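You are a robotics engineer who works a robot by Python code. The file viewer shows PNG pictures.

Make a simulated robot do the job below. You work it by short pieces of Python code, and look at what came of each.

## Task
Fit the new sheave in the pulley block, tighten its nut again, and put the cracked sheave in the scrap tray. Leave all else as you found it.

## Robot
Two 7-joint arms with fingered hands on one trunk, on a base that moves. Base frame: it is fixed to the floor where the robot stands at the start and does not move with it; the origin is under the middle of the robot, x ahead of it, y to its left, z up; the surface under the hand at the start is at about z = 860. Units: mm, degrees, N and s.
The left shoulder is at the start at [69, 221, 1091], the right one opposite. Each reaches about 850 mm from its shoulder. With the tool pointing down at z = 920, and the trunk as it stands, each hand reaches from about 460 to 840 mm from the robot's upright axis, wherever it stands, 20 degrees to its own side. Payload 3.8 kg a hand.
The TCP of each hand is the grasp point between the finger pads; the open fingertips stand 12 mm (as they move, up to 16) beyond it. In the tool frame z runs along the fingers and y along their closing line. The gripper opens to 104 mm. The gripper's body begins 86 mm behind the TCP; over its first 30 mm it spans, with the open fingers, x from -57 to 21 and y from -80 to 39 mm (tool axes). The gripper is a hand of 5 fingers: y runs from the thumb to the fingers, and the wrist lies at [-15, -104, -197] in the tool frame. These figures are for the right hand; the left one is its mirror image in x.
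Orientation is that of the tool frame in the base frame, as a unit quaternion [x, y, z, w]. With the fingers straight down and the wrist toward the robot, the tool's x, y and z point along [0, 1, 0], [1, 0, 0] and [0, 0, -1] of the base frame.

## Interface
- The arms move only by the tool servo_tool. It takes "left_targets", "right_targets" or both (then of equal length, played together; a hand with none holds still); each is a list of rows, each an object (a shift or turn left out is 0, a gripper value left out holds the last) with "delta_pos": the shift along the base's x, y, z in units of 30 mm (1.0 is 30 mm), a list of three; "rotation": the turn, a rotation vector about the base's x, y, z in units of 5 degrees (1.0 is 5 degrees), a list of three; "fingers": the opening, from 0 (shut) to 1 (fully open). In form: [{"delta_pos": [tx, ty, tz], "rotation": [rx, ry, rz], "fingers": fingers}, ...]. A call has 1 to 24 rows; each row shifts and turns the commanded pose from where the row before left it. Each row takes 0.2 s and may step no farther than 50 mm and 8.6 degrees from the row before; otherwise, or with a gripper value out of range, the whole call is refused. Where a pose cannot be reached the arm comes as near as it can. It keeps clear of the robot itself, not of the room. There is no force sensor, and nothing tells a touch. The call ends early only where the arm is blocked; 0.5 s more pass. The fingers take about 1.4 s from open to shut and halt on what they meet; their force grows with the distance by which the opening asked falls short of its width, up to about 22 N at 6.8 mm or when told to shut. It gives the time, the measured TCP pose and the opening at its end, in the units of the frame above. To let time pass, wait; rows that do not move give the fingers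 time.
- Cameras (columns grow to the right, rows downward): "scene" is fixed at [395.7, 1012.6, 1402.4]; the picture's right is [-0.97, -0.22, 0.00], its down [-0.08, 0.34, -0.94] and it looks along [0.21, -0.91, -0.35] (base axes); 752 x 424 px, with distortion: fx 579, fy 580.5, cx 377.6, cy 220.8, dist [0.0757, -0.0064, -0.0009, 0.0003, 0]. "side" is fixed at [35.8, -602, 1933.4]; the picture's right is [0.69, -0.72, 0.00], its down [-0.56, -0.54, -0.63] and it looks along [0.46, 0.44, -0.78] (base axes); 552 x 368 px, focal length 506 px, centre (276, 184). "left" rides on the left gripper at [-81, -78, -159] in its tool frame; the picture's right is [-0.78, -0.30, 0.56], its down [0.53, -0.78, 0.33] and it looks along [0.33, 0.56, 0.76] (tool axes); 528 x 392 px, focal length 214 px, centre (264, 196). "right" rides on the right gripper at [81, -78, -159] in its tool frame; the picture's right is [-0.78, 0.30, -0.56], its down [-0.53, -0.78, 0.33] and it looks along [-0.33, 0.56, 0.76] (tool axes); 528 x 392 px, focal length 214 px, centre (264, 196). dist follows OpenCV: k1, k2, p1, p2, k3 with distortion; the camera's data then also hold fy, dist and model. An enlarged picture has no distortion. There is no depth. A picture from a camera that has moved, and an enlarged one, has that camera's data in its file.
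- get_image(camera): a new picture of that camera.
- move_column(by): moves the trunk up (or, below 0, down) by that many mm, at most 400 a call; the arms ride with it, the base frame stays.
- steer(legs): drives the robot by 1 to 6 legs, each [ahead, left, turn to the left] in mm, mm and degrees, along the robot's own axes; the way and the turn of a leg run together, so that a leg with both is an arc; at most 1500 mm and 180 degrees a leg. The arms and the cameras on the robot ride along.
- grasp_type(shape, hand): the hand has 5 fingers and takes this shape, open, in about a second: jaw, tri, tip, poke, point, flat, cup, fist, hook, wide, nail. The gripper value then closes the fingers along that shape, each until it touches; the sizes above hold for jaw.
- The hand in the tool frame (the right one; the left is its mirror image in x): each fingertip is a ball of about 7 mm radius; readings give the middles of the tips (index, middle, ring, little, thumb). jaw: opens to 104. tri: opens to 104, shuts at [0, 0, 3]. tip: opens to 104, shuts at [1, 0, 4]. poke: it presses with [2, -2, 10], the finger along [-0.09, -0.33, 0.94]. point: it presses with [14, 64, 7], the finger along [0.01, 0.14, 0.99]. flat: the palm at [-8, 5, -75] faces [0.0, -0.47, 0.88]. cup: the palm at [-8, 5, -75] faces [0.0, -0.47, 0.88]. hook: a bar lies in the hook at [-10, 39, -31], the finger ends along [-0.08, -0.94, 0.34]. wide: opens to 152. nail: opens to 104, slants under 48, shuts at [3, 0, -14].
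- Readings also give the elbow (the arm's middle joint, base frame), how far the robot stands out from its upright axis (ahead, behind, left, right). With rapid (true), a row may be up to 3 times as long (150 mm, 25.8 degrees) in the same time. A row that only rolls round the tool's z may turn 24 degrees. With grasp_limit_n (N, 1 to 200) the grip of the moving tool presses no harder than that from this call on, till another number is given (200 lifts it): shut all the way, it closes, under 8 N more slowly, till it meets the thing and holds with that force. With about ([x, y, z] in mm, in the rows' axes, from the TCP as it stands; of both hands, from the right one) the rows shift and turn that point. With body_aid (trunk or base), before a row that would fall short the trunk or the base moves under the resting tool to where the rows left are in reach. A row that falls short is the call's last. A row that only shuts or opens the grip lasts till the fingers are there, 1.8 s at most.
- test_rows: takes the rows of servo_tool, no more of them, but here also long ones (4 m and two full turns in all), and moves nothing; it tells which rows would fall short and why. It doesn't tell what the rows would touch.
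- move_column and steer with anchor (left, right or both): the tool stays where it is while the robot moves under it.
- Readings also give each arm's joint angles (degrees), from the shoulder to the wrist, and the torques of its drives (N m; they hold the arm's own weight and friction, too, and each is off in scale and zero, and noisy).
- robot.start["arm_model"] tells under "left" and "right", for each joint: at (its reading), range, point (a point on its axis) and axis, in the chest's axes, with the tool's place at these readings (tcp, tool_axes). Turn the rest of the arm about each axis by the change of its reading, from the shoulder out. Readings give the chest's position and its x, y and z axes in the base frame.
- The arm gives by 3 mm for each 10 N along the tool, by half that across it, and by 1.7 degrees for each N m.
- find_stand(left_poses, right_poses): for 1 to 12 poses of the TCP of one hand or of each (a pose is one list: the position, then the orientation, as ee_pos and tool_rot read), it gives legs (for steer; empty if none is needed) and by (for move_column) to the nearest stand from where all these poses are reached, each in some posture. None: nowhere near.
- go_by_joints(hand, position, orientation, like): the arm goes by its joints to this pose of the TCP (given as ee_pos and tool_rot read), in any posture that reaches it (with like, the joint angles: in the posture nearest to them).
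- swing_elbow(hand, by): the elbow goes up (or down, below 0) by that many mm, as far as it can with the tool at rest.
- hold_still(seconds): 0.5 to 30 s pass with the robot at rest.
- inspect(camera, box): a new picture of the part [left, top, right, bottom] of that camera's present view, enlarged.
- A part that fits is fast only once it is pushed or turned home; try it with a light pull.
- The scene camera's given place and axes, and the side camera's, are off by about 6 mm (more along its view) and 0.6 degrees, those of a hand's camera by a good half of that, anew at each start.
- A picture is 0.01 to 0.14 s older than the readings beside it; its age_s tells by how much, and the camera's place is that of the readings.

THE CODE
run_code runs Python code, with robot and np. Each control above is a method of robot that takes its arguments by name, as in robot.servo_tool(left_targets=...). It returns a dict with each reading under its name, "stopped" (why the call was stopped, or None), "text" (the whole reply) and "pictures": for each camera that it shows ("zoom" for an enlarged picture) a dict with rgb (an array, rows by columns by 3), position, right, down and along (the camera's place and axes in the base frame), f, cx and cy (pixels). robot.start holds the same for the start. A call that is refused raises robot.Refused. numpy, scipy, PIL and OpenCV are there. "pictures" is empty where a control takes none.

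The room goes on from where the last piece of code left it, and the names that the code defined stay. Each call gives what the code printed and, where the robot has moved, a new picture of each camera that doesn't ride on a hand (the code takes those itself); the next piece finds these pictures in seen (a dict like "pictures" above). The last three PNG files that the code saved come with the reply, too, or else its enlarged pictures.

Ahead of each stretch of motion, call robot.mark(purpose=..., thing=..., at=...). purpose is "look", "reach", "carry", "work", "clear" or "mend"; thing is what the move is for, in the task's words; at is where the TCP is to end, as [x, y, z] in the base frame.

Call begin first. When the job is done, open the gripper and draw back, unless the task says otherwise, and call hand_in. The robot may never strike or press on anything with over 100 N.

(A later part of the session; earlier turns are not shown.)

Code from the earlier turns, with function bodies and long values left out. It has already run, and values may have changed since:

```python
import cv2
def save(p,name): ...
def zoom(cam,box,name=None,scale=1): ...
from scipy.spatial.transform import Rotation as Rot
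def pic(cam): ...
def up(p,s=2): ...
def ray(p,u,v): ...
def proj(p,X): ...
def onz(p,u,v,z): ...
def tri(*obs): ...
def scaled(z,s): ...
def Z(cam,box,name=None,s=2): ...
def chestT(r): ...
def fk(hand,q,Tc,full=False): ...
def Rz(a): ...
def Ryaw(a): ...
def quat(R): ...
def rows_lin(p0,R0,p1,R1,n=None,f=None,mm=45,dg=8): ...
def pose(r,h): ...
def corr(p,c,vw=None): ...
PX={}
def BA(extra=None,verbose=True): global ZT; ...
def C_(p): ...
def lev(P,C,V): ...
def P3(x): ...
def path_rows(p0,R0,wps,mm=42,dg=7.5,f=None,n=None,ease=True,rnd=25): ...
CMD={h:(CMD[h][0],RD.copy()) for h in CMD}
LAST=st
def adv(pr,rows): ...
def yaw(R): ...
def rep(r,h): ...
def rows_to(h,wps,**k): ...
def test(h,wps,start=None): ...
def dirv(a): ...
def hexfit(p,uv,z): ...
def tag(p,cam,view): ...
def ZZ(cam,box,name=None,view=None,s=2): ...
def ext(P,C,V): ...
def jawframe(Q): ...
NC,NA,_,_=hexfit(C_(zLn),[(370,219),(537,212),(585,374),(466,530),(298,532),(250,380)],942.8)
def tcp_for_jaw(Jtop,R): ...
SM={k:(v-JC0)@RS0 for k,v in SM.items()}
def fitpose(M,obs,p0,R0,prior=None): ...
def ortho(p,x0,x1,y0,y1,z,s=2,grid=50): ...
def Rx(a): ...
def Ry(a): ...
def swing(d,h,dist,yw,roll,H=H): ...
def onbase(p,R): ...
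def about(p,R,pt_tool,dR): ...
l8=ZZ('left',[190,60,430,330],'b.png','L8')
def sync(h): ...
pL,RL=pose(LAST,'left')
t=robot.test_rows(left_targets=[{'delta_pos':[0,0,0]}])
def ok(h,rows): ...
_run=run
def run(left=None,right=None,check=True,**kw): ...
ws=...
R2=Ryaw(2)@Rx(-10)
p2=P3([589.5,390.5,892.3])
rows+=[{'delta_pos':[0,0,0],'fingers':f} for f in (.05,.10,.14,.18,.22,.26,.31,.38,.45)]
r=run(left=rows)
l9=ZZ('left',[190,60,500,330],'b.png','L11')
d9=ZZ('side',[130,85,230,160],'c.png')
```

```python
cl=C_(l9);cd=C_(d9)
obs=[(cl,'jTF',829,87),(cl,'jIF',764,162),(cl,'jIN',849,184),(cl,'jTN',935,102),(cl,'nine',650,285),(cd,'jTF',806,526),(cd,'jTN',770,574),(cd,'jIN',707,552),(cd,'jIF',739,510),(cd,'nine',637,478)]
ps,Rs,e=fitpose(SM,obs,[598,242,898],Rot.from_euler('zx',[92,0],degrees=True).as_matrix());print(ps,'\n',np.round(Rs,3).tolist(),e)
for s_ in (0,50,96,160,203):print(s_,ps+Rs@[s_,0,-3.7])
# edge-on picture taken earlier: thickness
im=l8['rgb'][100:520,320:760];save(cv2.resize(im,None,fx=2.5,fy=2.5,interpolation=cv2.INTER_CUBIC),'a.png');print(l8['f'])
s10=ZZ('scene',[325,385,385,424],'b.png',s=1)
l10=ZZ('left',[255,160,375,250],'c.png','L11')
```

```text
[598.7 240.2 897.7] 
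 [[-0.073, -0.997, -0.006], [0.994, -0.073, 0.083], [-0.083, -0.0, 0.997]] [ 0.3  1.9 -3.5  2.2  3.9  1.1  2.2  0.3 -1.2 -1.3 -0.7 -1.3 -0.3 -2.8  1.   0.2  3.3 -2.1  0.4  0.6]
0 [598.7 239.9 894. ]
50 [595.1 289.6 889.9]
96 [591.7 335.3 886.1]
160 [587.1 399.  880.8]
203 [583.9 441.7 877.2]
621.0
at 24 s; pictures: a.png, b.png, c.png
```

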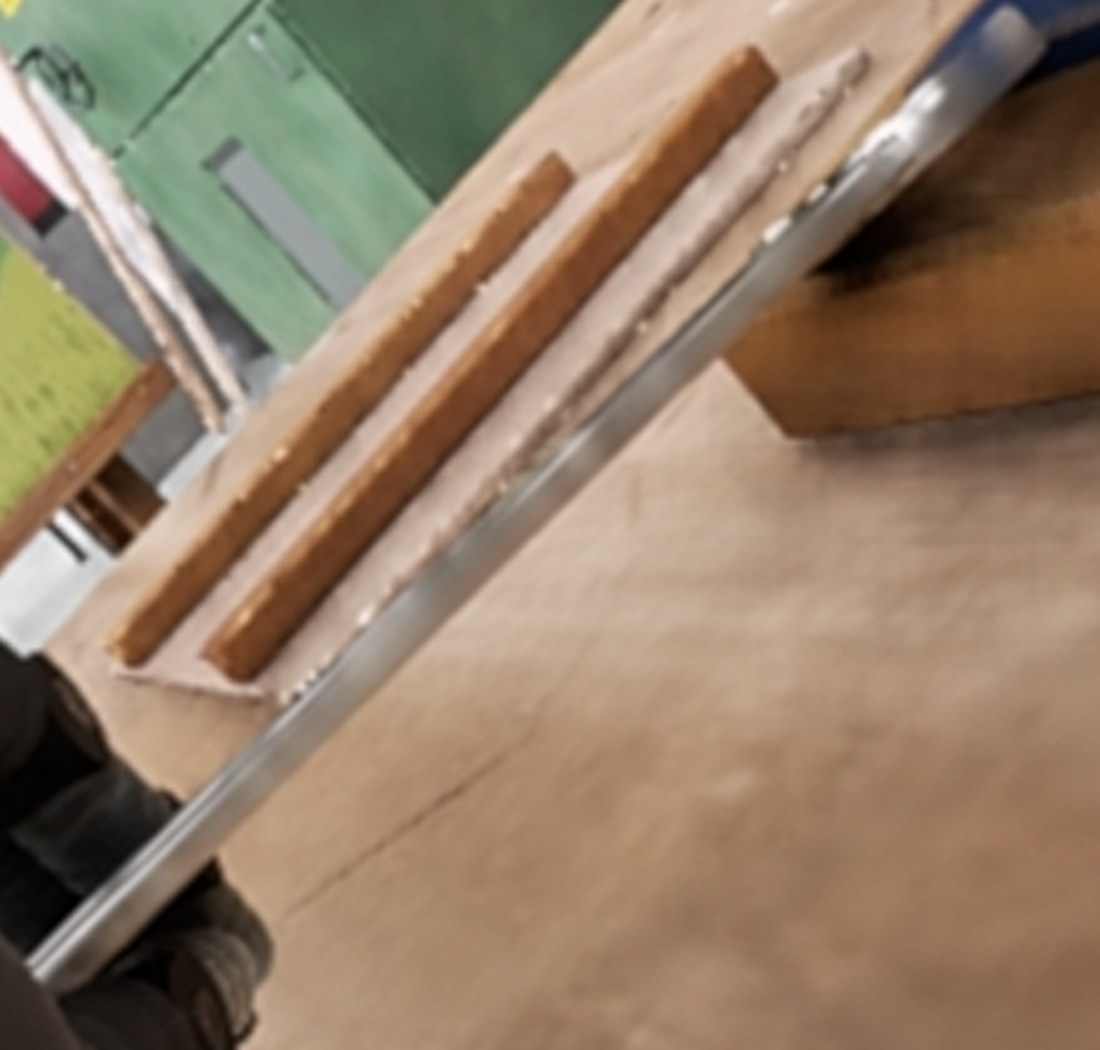

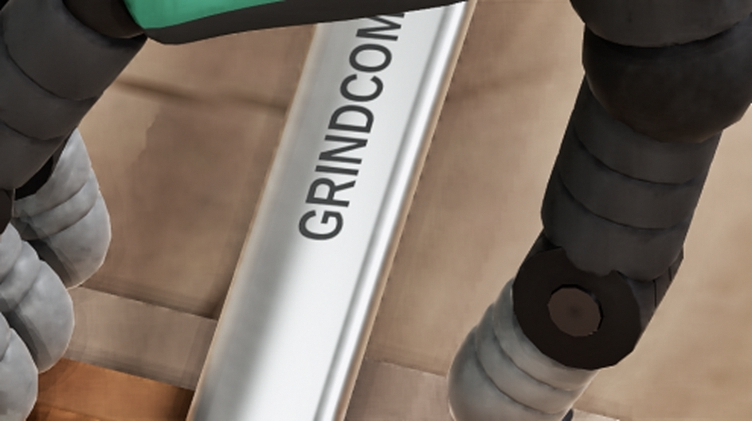

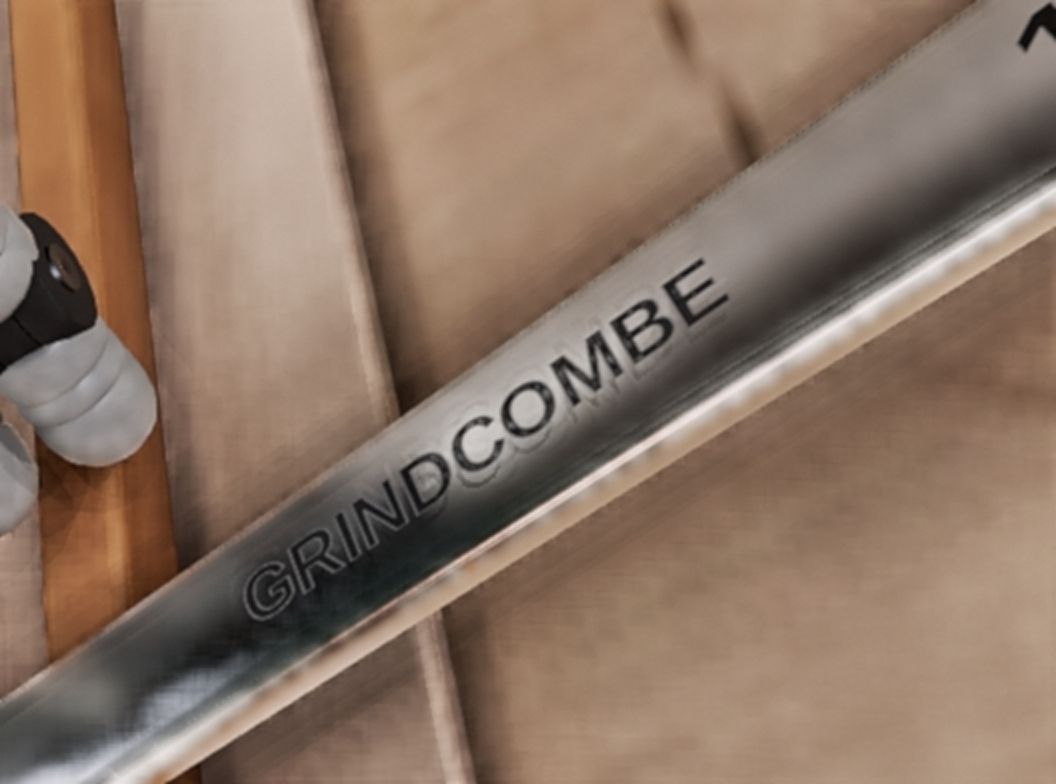

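```python
print(tri((C_(s10),320,222),(C_(l10),268,592)))
xs=Rs[:,0].copy();xs[2]=-0.08;xs/=np.linalg.norm(xs)
def frame_x(xs):
    ys=np.cross([0,0,-1.],xs);ys/=np.linalg.norm(ys);return np.stack([xs,ys,np.cross(xs,ys)],1)
Rg=frame_x(xs);print(Rg,yaw(Rg))
hc=ps+Rs@[96,1.2,-3.7];hc[2]=886.8
pg=hc-Rg@[0,0,3.8];print(pg)
robot.mark(purpose='mend',thing='spanner',at=[float(v) for v in pg])
r=run(left=rows_to('left',[(CMD['left'][0]+[1,-20,3],Rg),(pg,Rg)],mm=16))
r=robot.grasp_type(shape='tri',hand='left');LAST=r;print(r['left_fingertips'],r['left_width'])
r=run(left=[{'fingers':.27}])
print(r['left_fingertips'])
s11=ZZ('scene',[300,365,400,424],'a.png')
l11=ZZ('left',[220,130,440,290],'b.png','L12')
d11=ZZ('side',[150,100,220,150],'c.png')
```

```text
(array([587.2, 374.5, 889.1]), [0.1, 0.1])
[[-0.1  1.   0. ]
 [ 1.   0.1 -0.1]
 [-0.1  0.  -1. ]] 4.1933667762732325
[590.5 335.6 890.6]
t=25.6 left pos [590.  337.4 888.8] yaw 4.4 err [-0.5  1.8 -1.8] [-0.   0.3  0.2] w 45.4 stop None
   q [131.0, 70.7, -124.0, 102.5, 76.7, -49.5, 43.4] tq [10.89, -5.53, 8.21, -1.04, -0.09, 1.0, -0.16] chest [33.0, 0.4, 1093.8]
[[-8.0, 57.1, 3.2], [9.3, 58.0, 4.1], [24.8, -8.7, -52.8], [37.0, -9.3, -58.0], [0.6, -59.7, 1.7]] 98.1
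t=28.5 left pos [590.1 337.9 888.9] yaw 4.4 err [-0.4  2.3 -1.7] [0.  0.2 0.2] w 28.0 stop None
   q [131.0, 70.7, -124.0, 102.5, 76.7, -49.5, 43.3] tq [11.81, -5.79, 8.27, -1.19, 0.02, 0.93, -0.17] chest [33.1, 0.5, 1093.8]
[[-9.7, 20.2, 3.5], [8.9, 20.9, 3.2], [25.4, -7.3, -55.7], [36.3, -7.9, -62.3], [-0.4, -21.2, 3.3]]
at 28 s; pictures: scene, side, a.png, b.png, c.png
```

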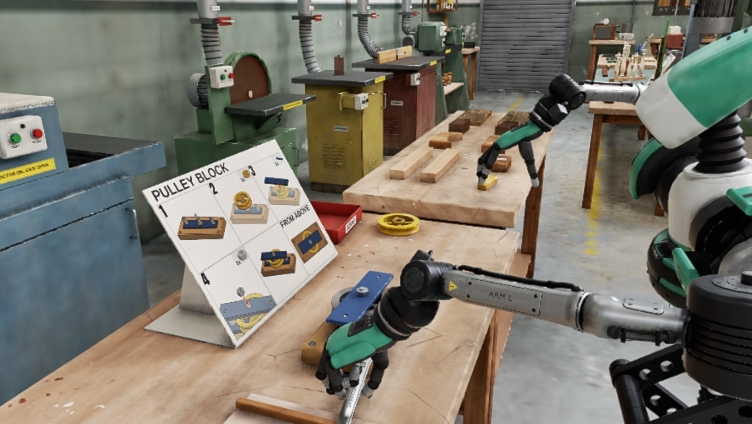

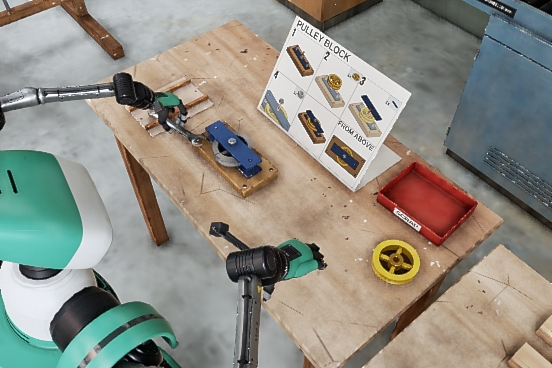

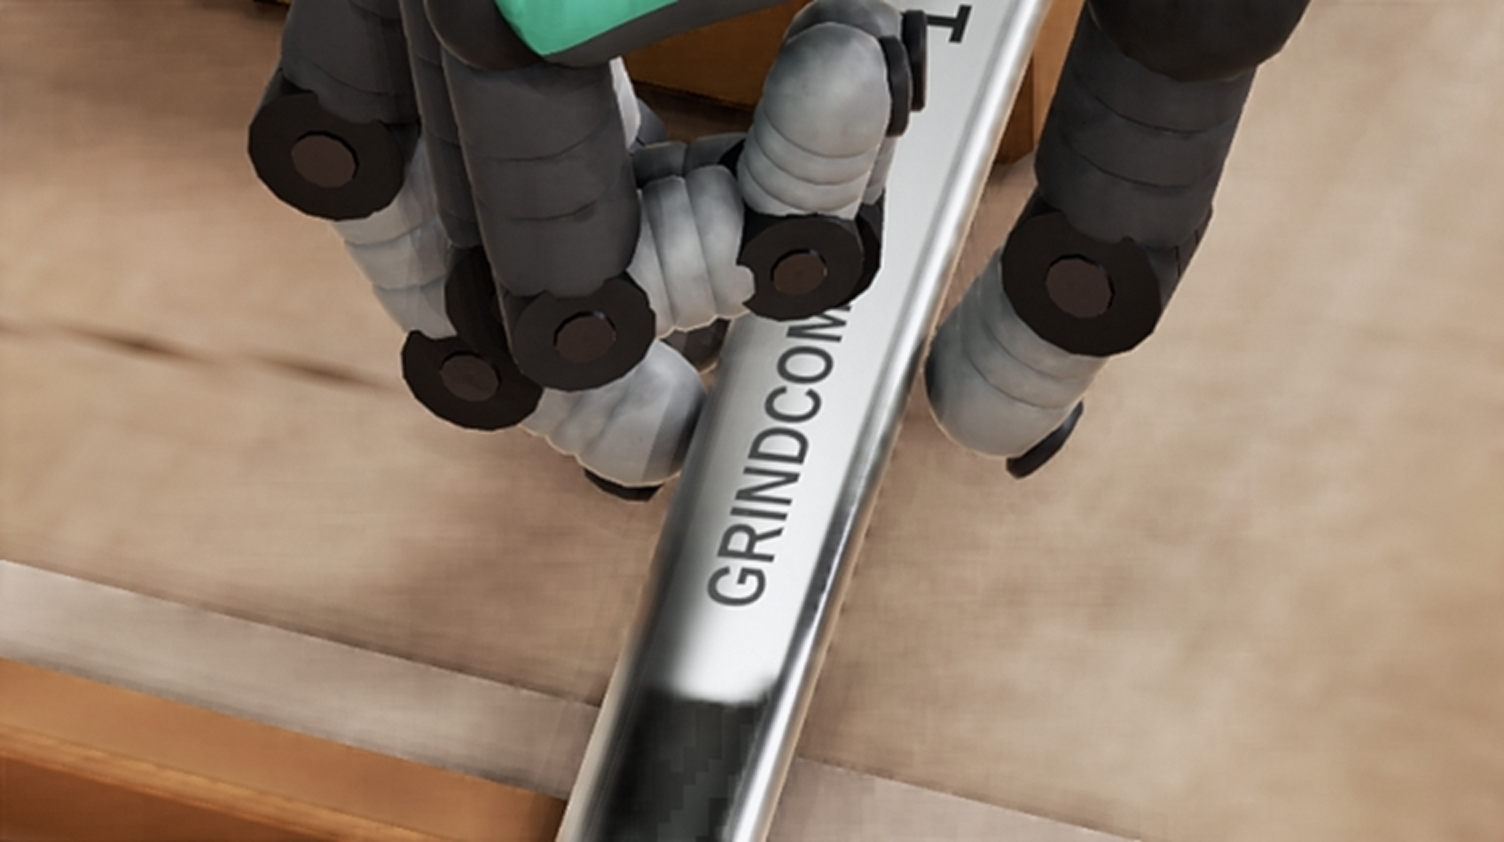

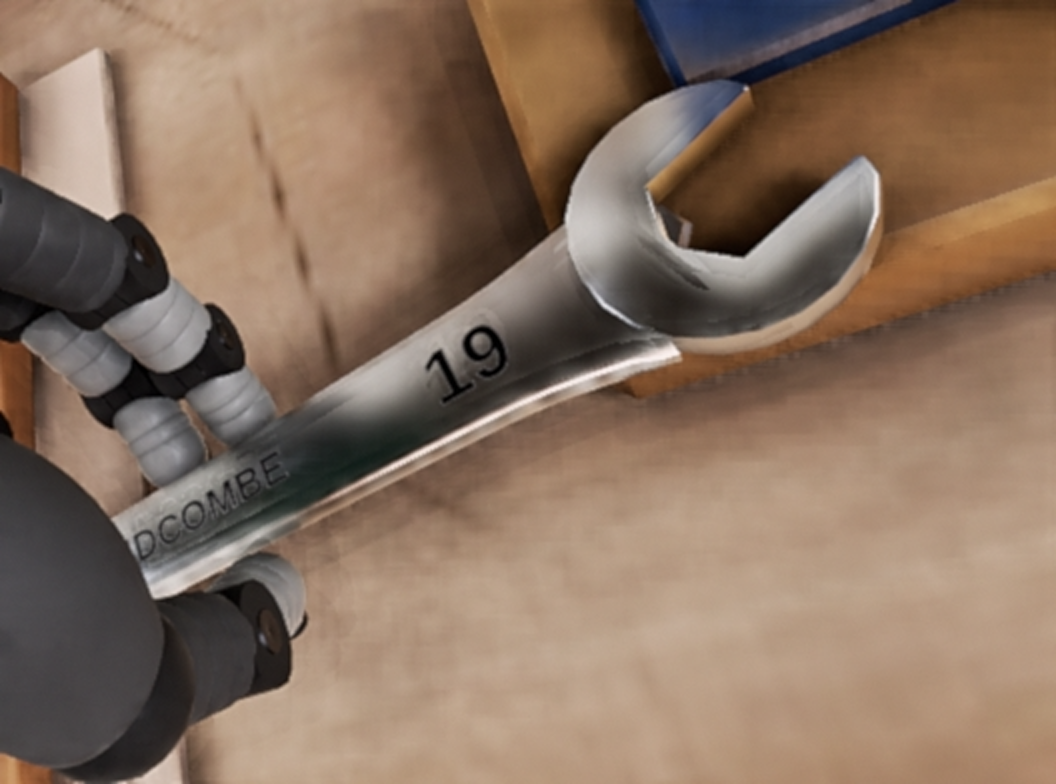

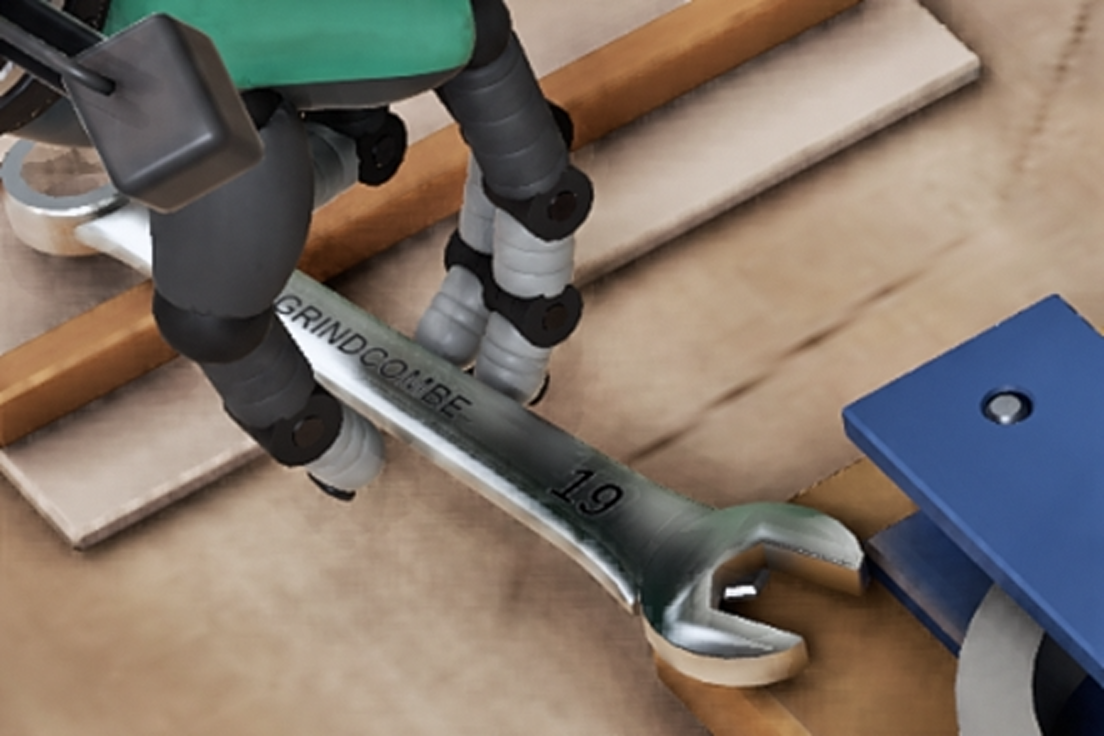

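```python
cs,cl,cd=C_(s11),C_(l11),C_(d11)
def show(n,*o):
    print(n,*tri(*o),[tri(o[i],o[j])[0] for i in range(len(o)) for j in range(i+1,len(o))] if len(o)>2 else '')
show('thumb',(cs,997,385),(cl,266,592),(cd,348,455))
show('middle',(cs,640,413),(cl,170,453),(cd,448,330))
show('C',(cs,790,407),(cl,171,531),(cd,365,362))
show('O',(cs,812,367),(cl,198,516),(cd,390,376))
show('G',(cs,736,586),(cd,291,308))
show('nine',(cl,487,346),(cd,613,494))
show('jIN',(cl,745,256),(cd,714,608));show('jTF',(cl,749,86),(cd,859,569))
pL,RL=pose(LAST,'left');tips=pL+P3(LAST['left_fingertips'])@RL.T;print(tips)
def draw(p,X,name,r=None,col=(255,0,0)):
    im=p['rgb'].copy()
    for x in np.atleast_2d(X):
        u,v=proj(p,x)[0];rr=3 if r is None else r*p['f']/((x-p['position'])@p['along'])
        cv2.circle(im,(int(round(u)),int(round(v))),int(round(rr)),col,1)
    save(im,name)
draw(cs,tips[[0,1,4]],'a.png',7.3);draw(cl,tips[[0,1,4]],'b.png',7.3);draw(cd,tips[[0,1,4]],'c.png',7.3)
```

```text
thumb [573.2 335.7 885.6] [0.5, 2.1, 1.6] [array([573.9, 335.6, 886.1]), array([572.1, 335.5, 885.3]), array([574.9, 338.1, 881.9])]
middle [607.3 347.7 886.1] [1.3, 1.6, 0.3] [array([607.5, 347.7, 886.1]), array([606.6, 347.8, 885.7]), array([607.7, 347.5, 886.7])]
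C [590.  349.5 890. ] [0.2, 1.8, 2.0] [array([590.9, 349.4, 890.4]), array([589.1, 349.6, 889.7]), array([590.7, 350.7, 888.2])]
O [590.2 342.8 890.2] [0.5, 1.9, 1.5] [array([590.8, 342.9, 890.7]), array([589.3, 342.7, 889.7]), array([591.6, 344.6, 887.7])]
G [588.6 373.9 887.5] [0.1, 0.1] 
nine [595.8 281.4 894.8] [0.3, 0.3] 
jIN [588.5 241.5 898.2] [1.1, 1.1] 
jTF [613.4 227.9 900.1] [1.1, 1.1] 
[[611.  329.5 886.1]
 [610.3 348.1 884.9]
 [580.7 367.  942.4]
 [579.3 378.3 948.2]
 [569.  335.6 885.7]]
at 28 s; pictures: a.png, b.png, c.png
```

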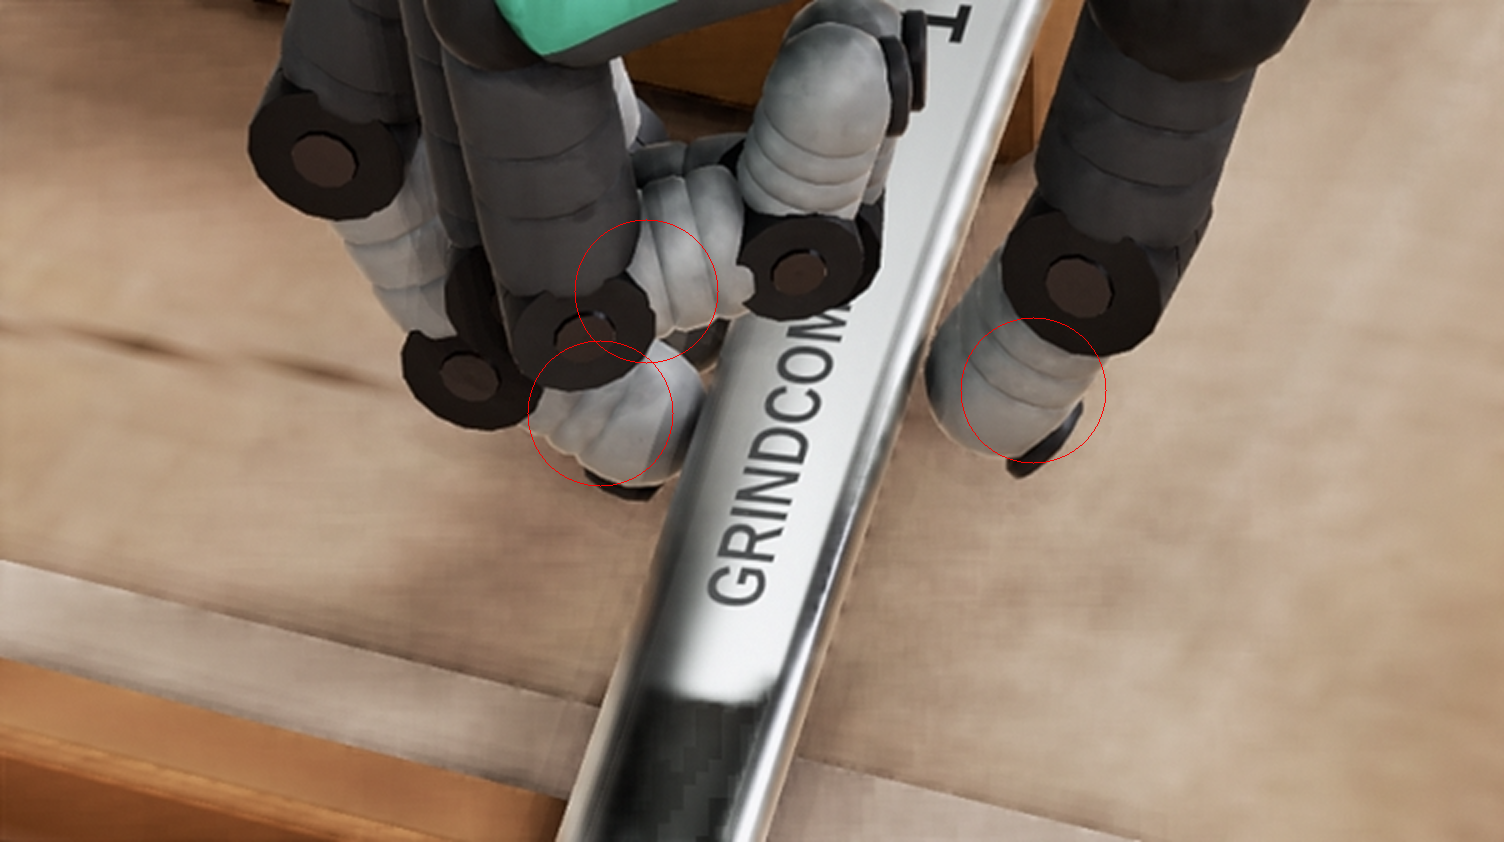

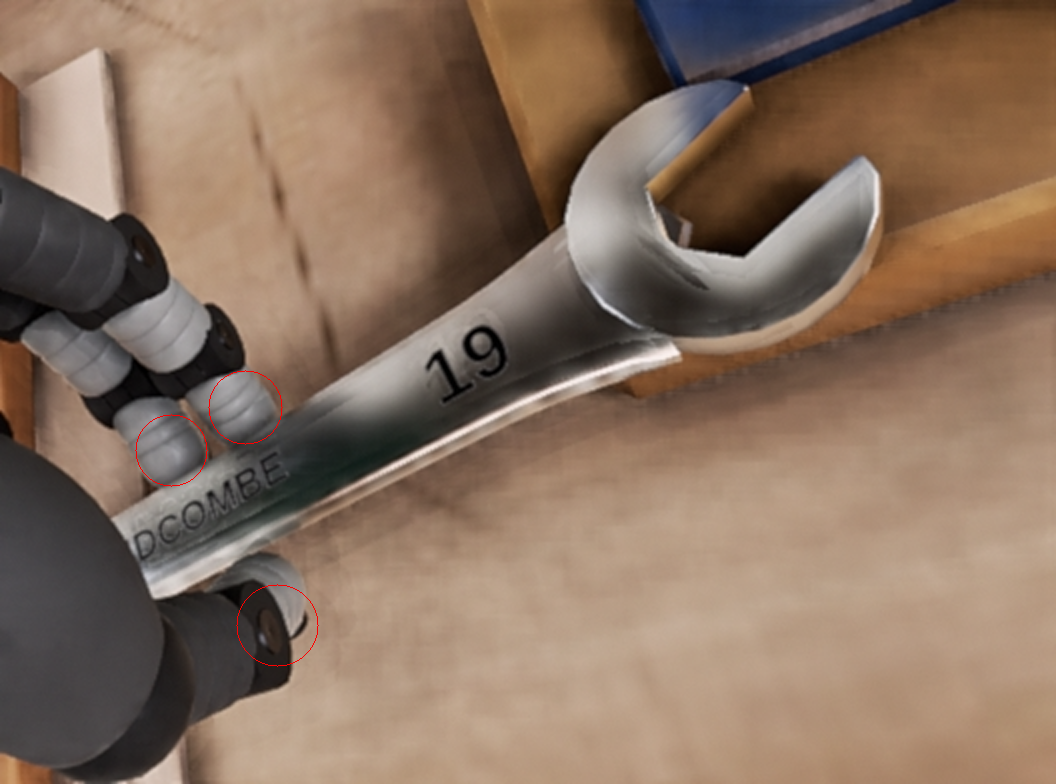

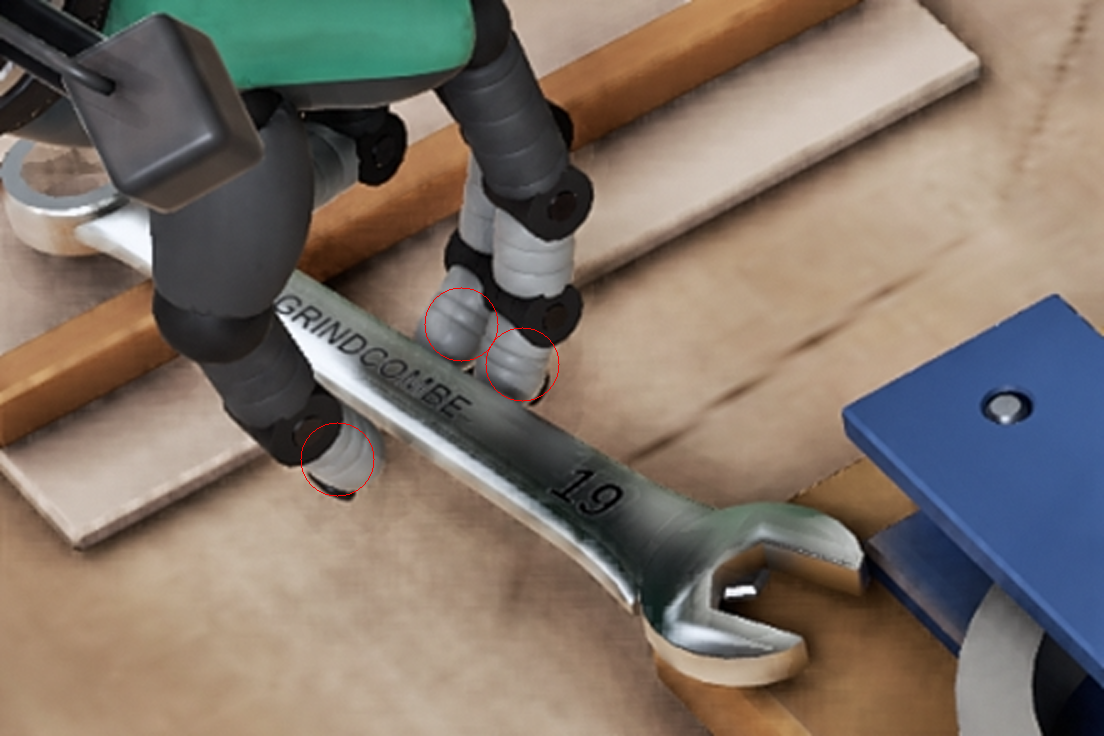

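```python
p,R=CMD['left']
r=run(left=rows_to('left',[(p+[0.2,-1.8,2.2],R)],n=1))
r=run(left=[{'fingers':0}],grasp_limit_n=10);print(r['left_fingertips'])
l12=ZZ('left',[220,130,440,290],'a.png','L13')
p,R=CMD['left']
r=run(left=rows_to('left',[(p+[0,0,12],R)],n=3));print(r['left_fingertips'])
l13=ZZ('left',[220,130,440,290],'b.png','L14')
s13=ZZ('scene',[300,355,420,424],'c.png')
```

```text
t=29.1 left pos [589.2 335.4 890.2] yaw 4.4 err [-1.5  1.6 -2.6] [0.  0.  0.2] w 28.2 stop None
   q [131.1, 70.6, -123.8, 102.7, 76.6, -49.8, 43.7] tq [11.37, -6.0, 8.21, -0.88, 0.05, 0.92, -0.16] chest [33.0, 0.4, 1093.8]
t=30.6 left pos [589.3 335.3 890.1] yaw 4.4 err [-1.4  1.5 -2.7] [0.  0.  0.2] w 14.7 stop None
   q [131.1, 70.6, -123.8, 102.7, 76.6, -49.8, 43.7] tq [11.42, -5.68, 8.14, -0.89, 0.03, 0.91, -0.2] chest [33.1, 0.5, 1093.8]
[[-9.2, 13.1, 5.1], [8.0, 14.3, 3.5], [24.9, -6.8, -61.9], [36.1, -7.4, -66.5], [-0.3, -17.4, 3.1]]
t=31.7 left pos [590.6 336.4 904. ] yaw 4.4 err [-0.1  2.6 -0.8] [-0.   0.1  0.2] w 14.1 stop None
   q [132.0, 70.7, -122.7, 102.5, 77.9, -51.4, 42.7] tq [12.33, -5.9, 8.87, -1.39, 0.0, 1.07, -0.18] chest [33.2, 0.6, 1093.8]
[[-9.2, 14.2, 3.7], [8.0, 14.3, 3.5], [25.0, -4.7, -65.2], [37.1, -6.2, -69.5], [-0.3, -17.4, 3.1]]
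at 32 s; pictures: scene, side, a.png, b.png, c.png
```

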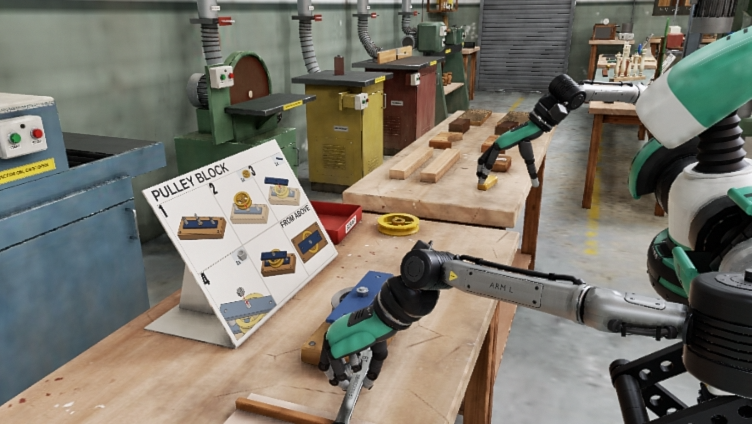

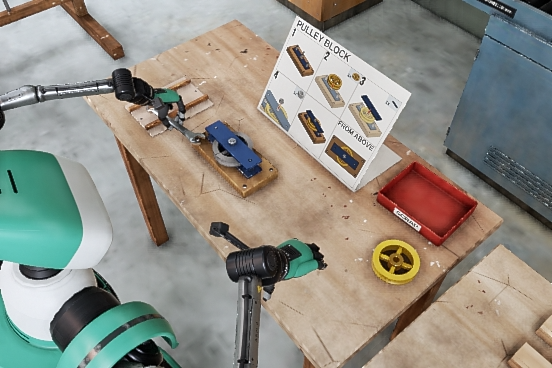

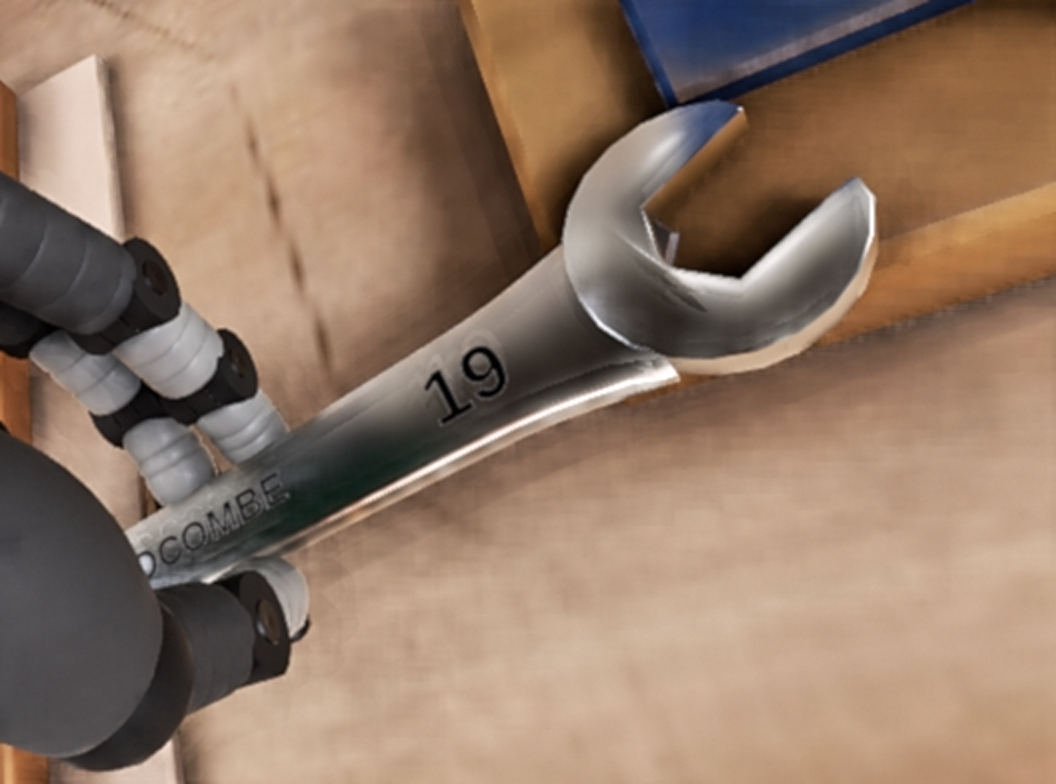

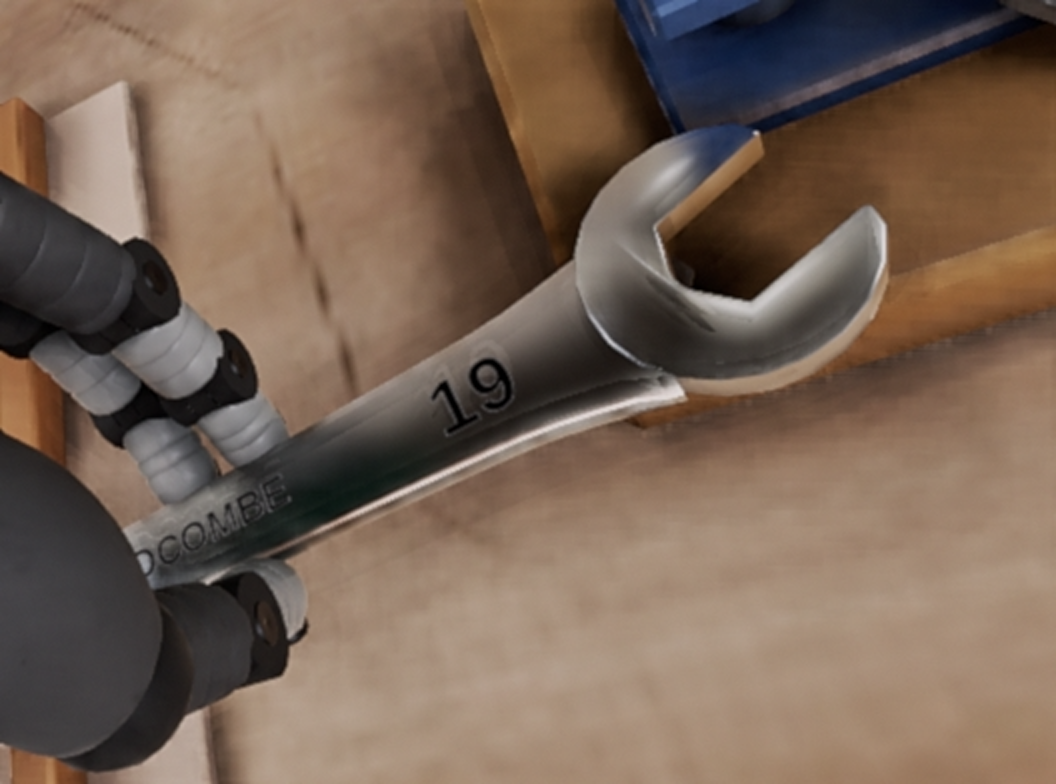

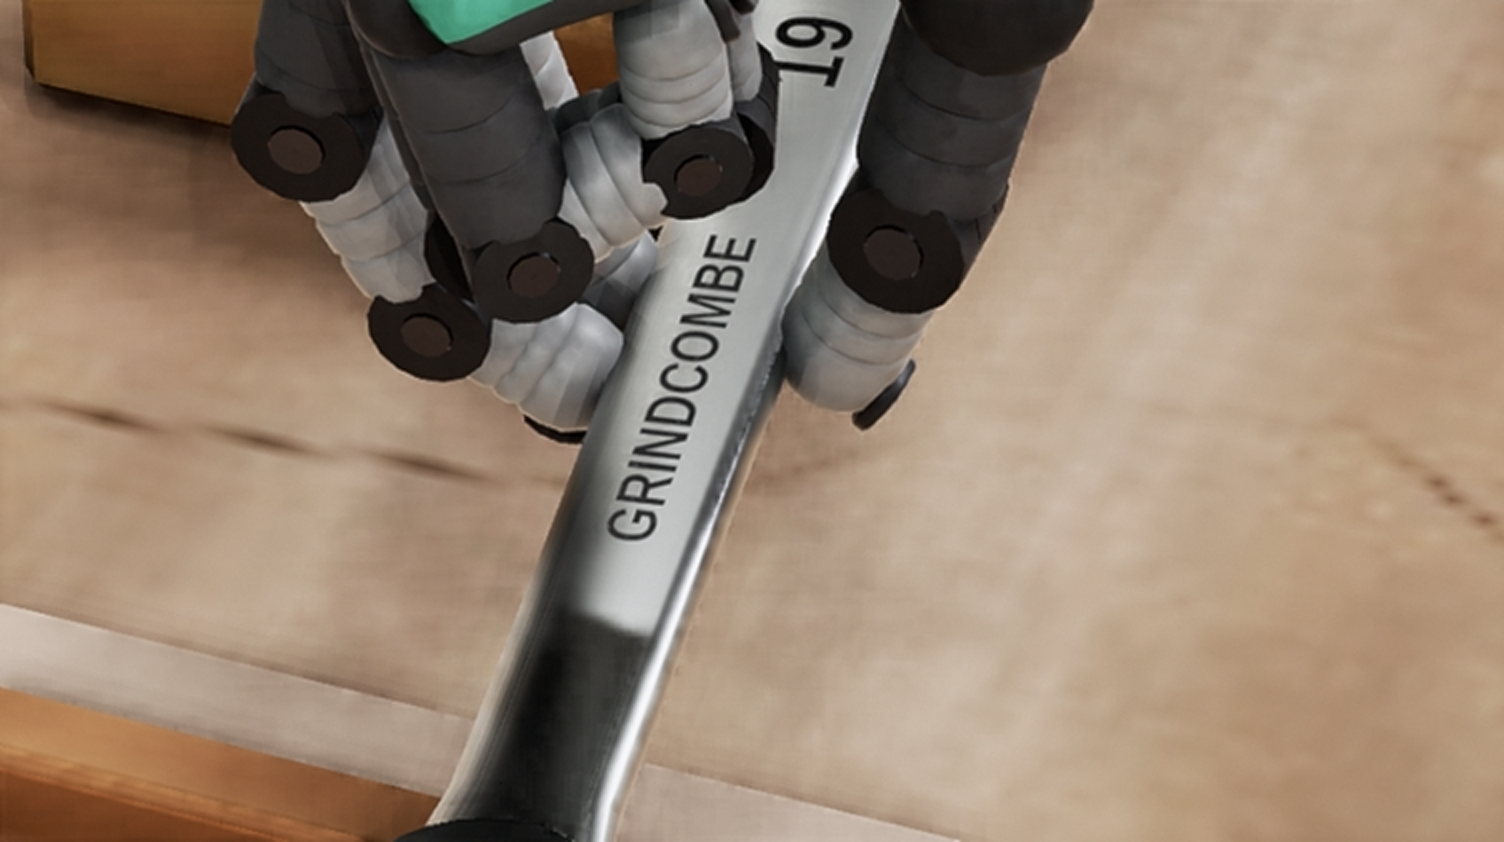

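```python
cs,cl,cd=C_(s11),C_(l11),C_(d11)
SM['nine'][2]=-0.5
obs=[(cl,'jTF',749,86),(cl,'jIF',646,187),(cl,'jIN',745,256),(cl,'jTN',863,156),(cl,'nine',487,346),(cd,'jTF',859,569),(cd,'jTN',803,641),(cd,'jIN',714,608),(cd,'jIF',762,543),(cd,'nine',613,494)]
ps,Rs,e=fitpose(SM,obs,ps,Rs);print(ps,np.round(Rs,3).tolist(),e)
for k,o in {'G':[(cs,736,586),(cd,291,308)],'C':[(cs,790,407),(cl,171,531),(cd,365,362)],'O':[(cs,812,367),(cl,198,516),(cd,390,376)]}.items():
    SM[k]=(tri(*o)[0]-ps)@Rs;print(k,SM[k]);SM[k][2]=-0.5
def inhand(obs,r,p0,R0,prior=None):
    ps,Rs,e=fitpose(SM,obs,p0,R0,prior);pL,RL=pose(r,'left')
    print('world',ps,'dir/pitch/roll',Rot.from_matrix(Rs).as_euler('ZYX',degrees=True),'res',np.round(e,0))
    pT=(ps-pL)@RL;RT=RL.T@Rs
    print('tool',pT,Rot.from_matrix(RT@Rx(180)).as_euler('ZYX',degrees=True),'handle at x=0',pT+RT@[-pT[0]/RT[0,0],1.2,-3.5])
    return ps,Rs,pT,RT
d13=ZZ('side',[150,100,220,150],'c.png')
cs,cl=C_(s13),C_(l13)
obs=[(cl,'jTF',758,133),(cl,'jIF',655,226),(cl,'jIN',753,301),(cl,'jTN',871,205),(cl,'nine',492,379),(cl,'O',199,536),(cl,'C',173,550),(cs,'G',632,524),(cs,'C',686,380),(cs,'O',700,346),(cs,'nine',806,34)]
ps,Rs,pT,RT=inhand(obs,LAST,ps,Rs)
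```

```text
[599.3 239.4 898.8] [[-0.056, -0.998, -0.01], [0.996, -0.056, 0.076], [-0.076, -0.005, 0.997]] [ 1.3  5.9  3.5  3.7  3.5  7.1  1.9  5.5  1.   1.4  4.2 -5.4  5.3 -7.6  2.6 -4.8  7.4 -6.2  1.  -1.9]
G [135.4   3.2  -1. ]
C [110.8   3.2  -0.4]
O [104.1   3.3  -0.7]
world [594.6 239.5 907.8] dir/pitch/roll [92.2  2.3  1.4] res [  3.   1.   3.   1.   2.   1.   2.   1.   0.  -3.  -0.   8.  -3.   8.   1.  -1.  -3.   3.  -2.   0. -11.  -5.]
tool [-96.9  -3.4   4. ] [2.1 2.3 1.5] handle at x=0 [ 0.2 -1.1  3.5]
at 32 s; pictures: c.png
```

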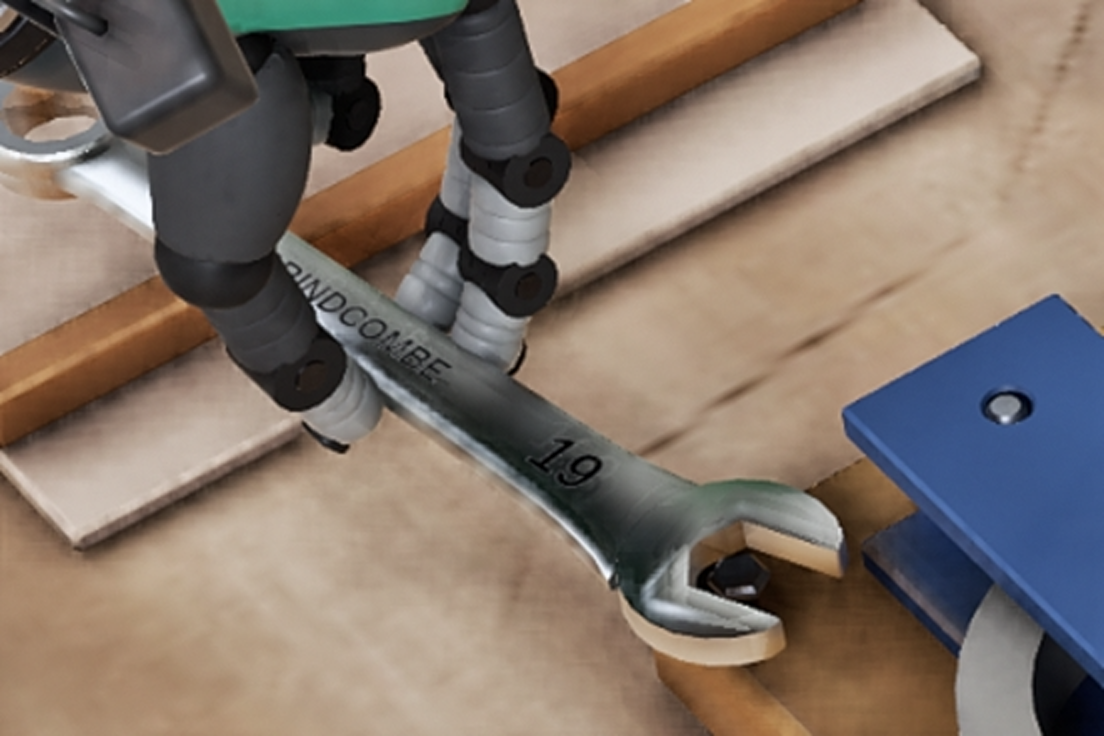

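```python
NC=PX['stud'].copy()
jang=np.degrees(np.arctan2(*jawframe(np.array([SM[k] for k in('jIF','jIN','jTF','jTN')]))[1][[1,0]]))%360;print(jang)
def hand_for(J,theta,pitch=0):
    Rs_=Rz(theta)@Ry(pitch);R=Rs_@RT.T;return P3(J)-R@pT,R
p,R=CMD['left']
w=[(p+[-10,4,14],R),hand_for([582,240,960],98),hand_for([580,200,965],122)]
robot.mark(purpose='carry',thing='spanner',at=[float(v) for v in hand_for(np.r_[NC[:2],941],158.2)[0]])
r=run(left=rows_to('left',w,mm=20,dg=5,rnd=20));print(r['left_fingertips'])
l14=ZZ('left',[220,130,440,290],'a.png','L15')
s14=ZZ('scene',[330,270,480,355],'b.png')
```

```text
194.832368961158
t=33.8 left pos [528.6 283.5 963.7] yaw 34.3 err [ 0.2  1.3 -1.3] [-0.3 -0.2  0.2] w 13.8 stop None
   q [138.1, 65.9, -117.7, 120.2, 66.6, -83.1, 88.9] tq [10.89, -5.67, 7.82, -2.24, -0.52, 0.45, -0.23] chest [31.4, -0.0, 1097.5]
[[-9.2, 12.7, 4.9], [8.0, 14.3, 3.5], [25.0, -4.3, -65.9], [37.1, -6.2, -69.5], [-1.3, -17.4, 3.4]]
at 34 s; pictures: scene, side, a.png, b.png
```

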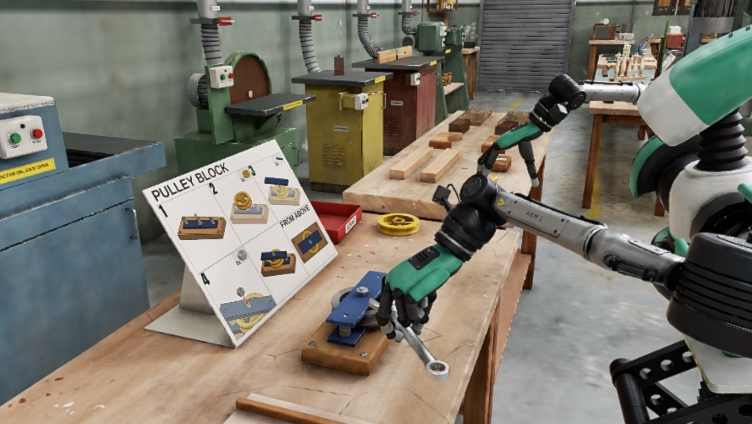

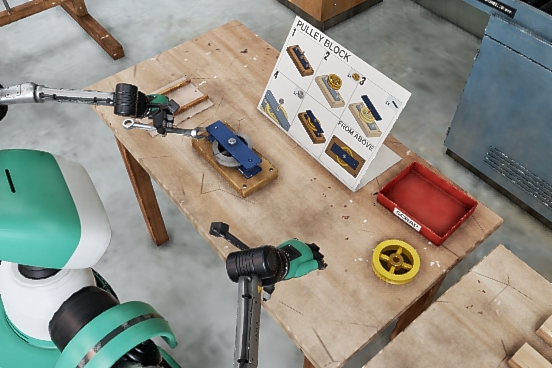

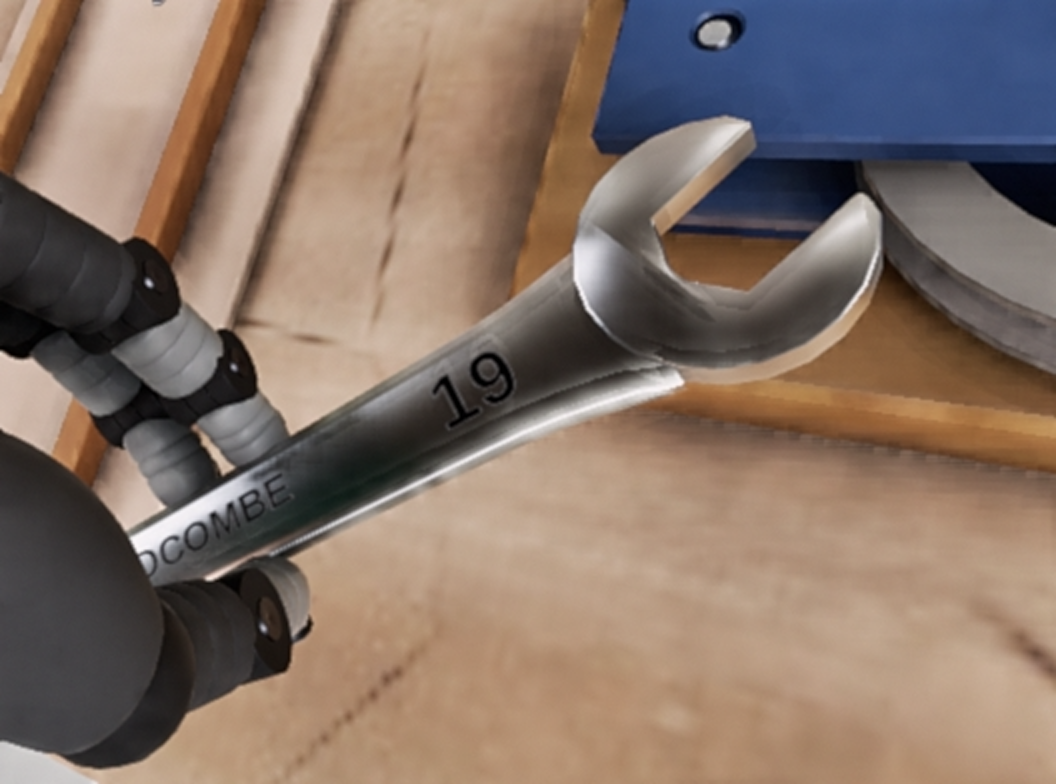

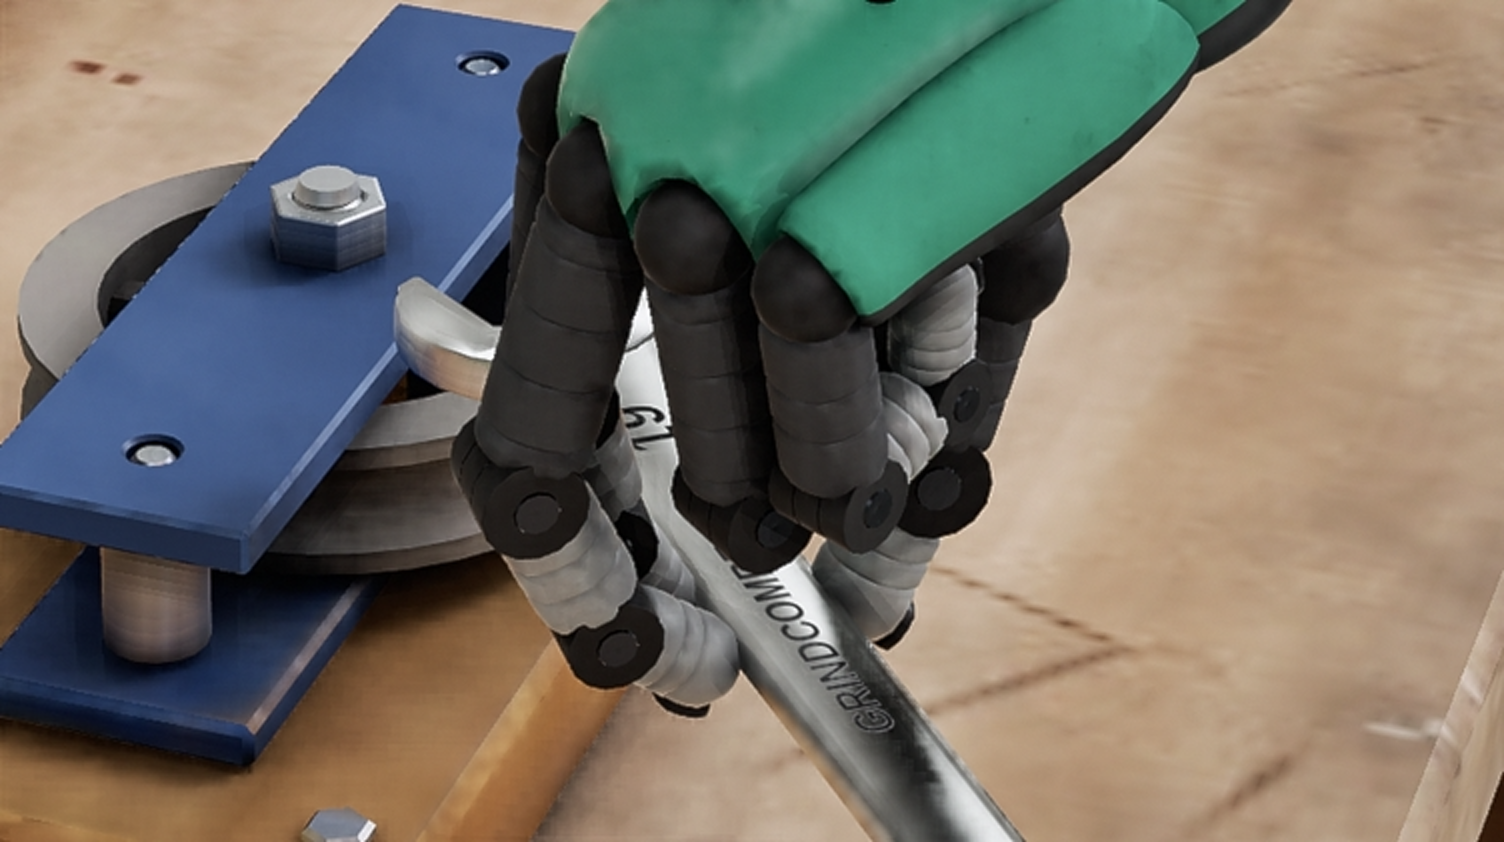

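```python
JD=NA-60;TH=JD-jang+360;print(JD,TH)
w=[hand_for([588,158,958],146),hand_for(np.r_[NC[:2],947.5]-31*dirv(JD),TH)]
r=run(left=rows_to('left',w,mm=20,dg=6,rnd=20));print(r['left_fingertips'])
l15=ZZ('left',[300,100,460,220],'a.png','L16')
s15=ZZ('scene',[340,270,460,338],'b.png')
d15=ZZ('side',[190,120,250,160],'c.png')
```

```text
-6.771627994797754 158.39600304404422
t=35.8 left pos [510.5 174.6 944.6] yaw 70.6 err [-0.3 -0.2 -2.9] [-0.1 -0.4  0. ] w 13.8 stop None
   q [132.6, 34.5, -114.5, 109.1, 84.2, -103.9, 138.0] tq [13.4, -1.31, 6.96, -2.43, -0.47, -0.23, -0.19] chest [31.9, 0.4, 1094.1]
[[-9.2, 12.7, 4.9], [8.0, 14.3, 3.5], [25.0, -4.3, -65.9], [37.1, -6.2, -69.5], [-1.3, -17.4, 3.4]]
at 36 s; pictures: scene, side, a.png, b.png, c.png
```

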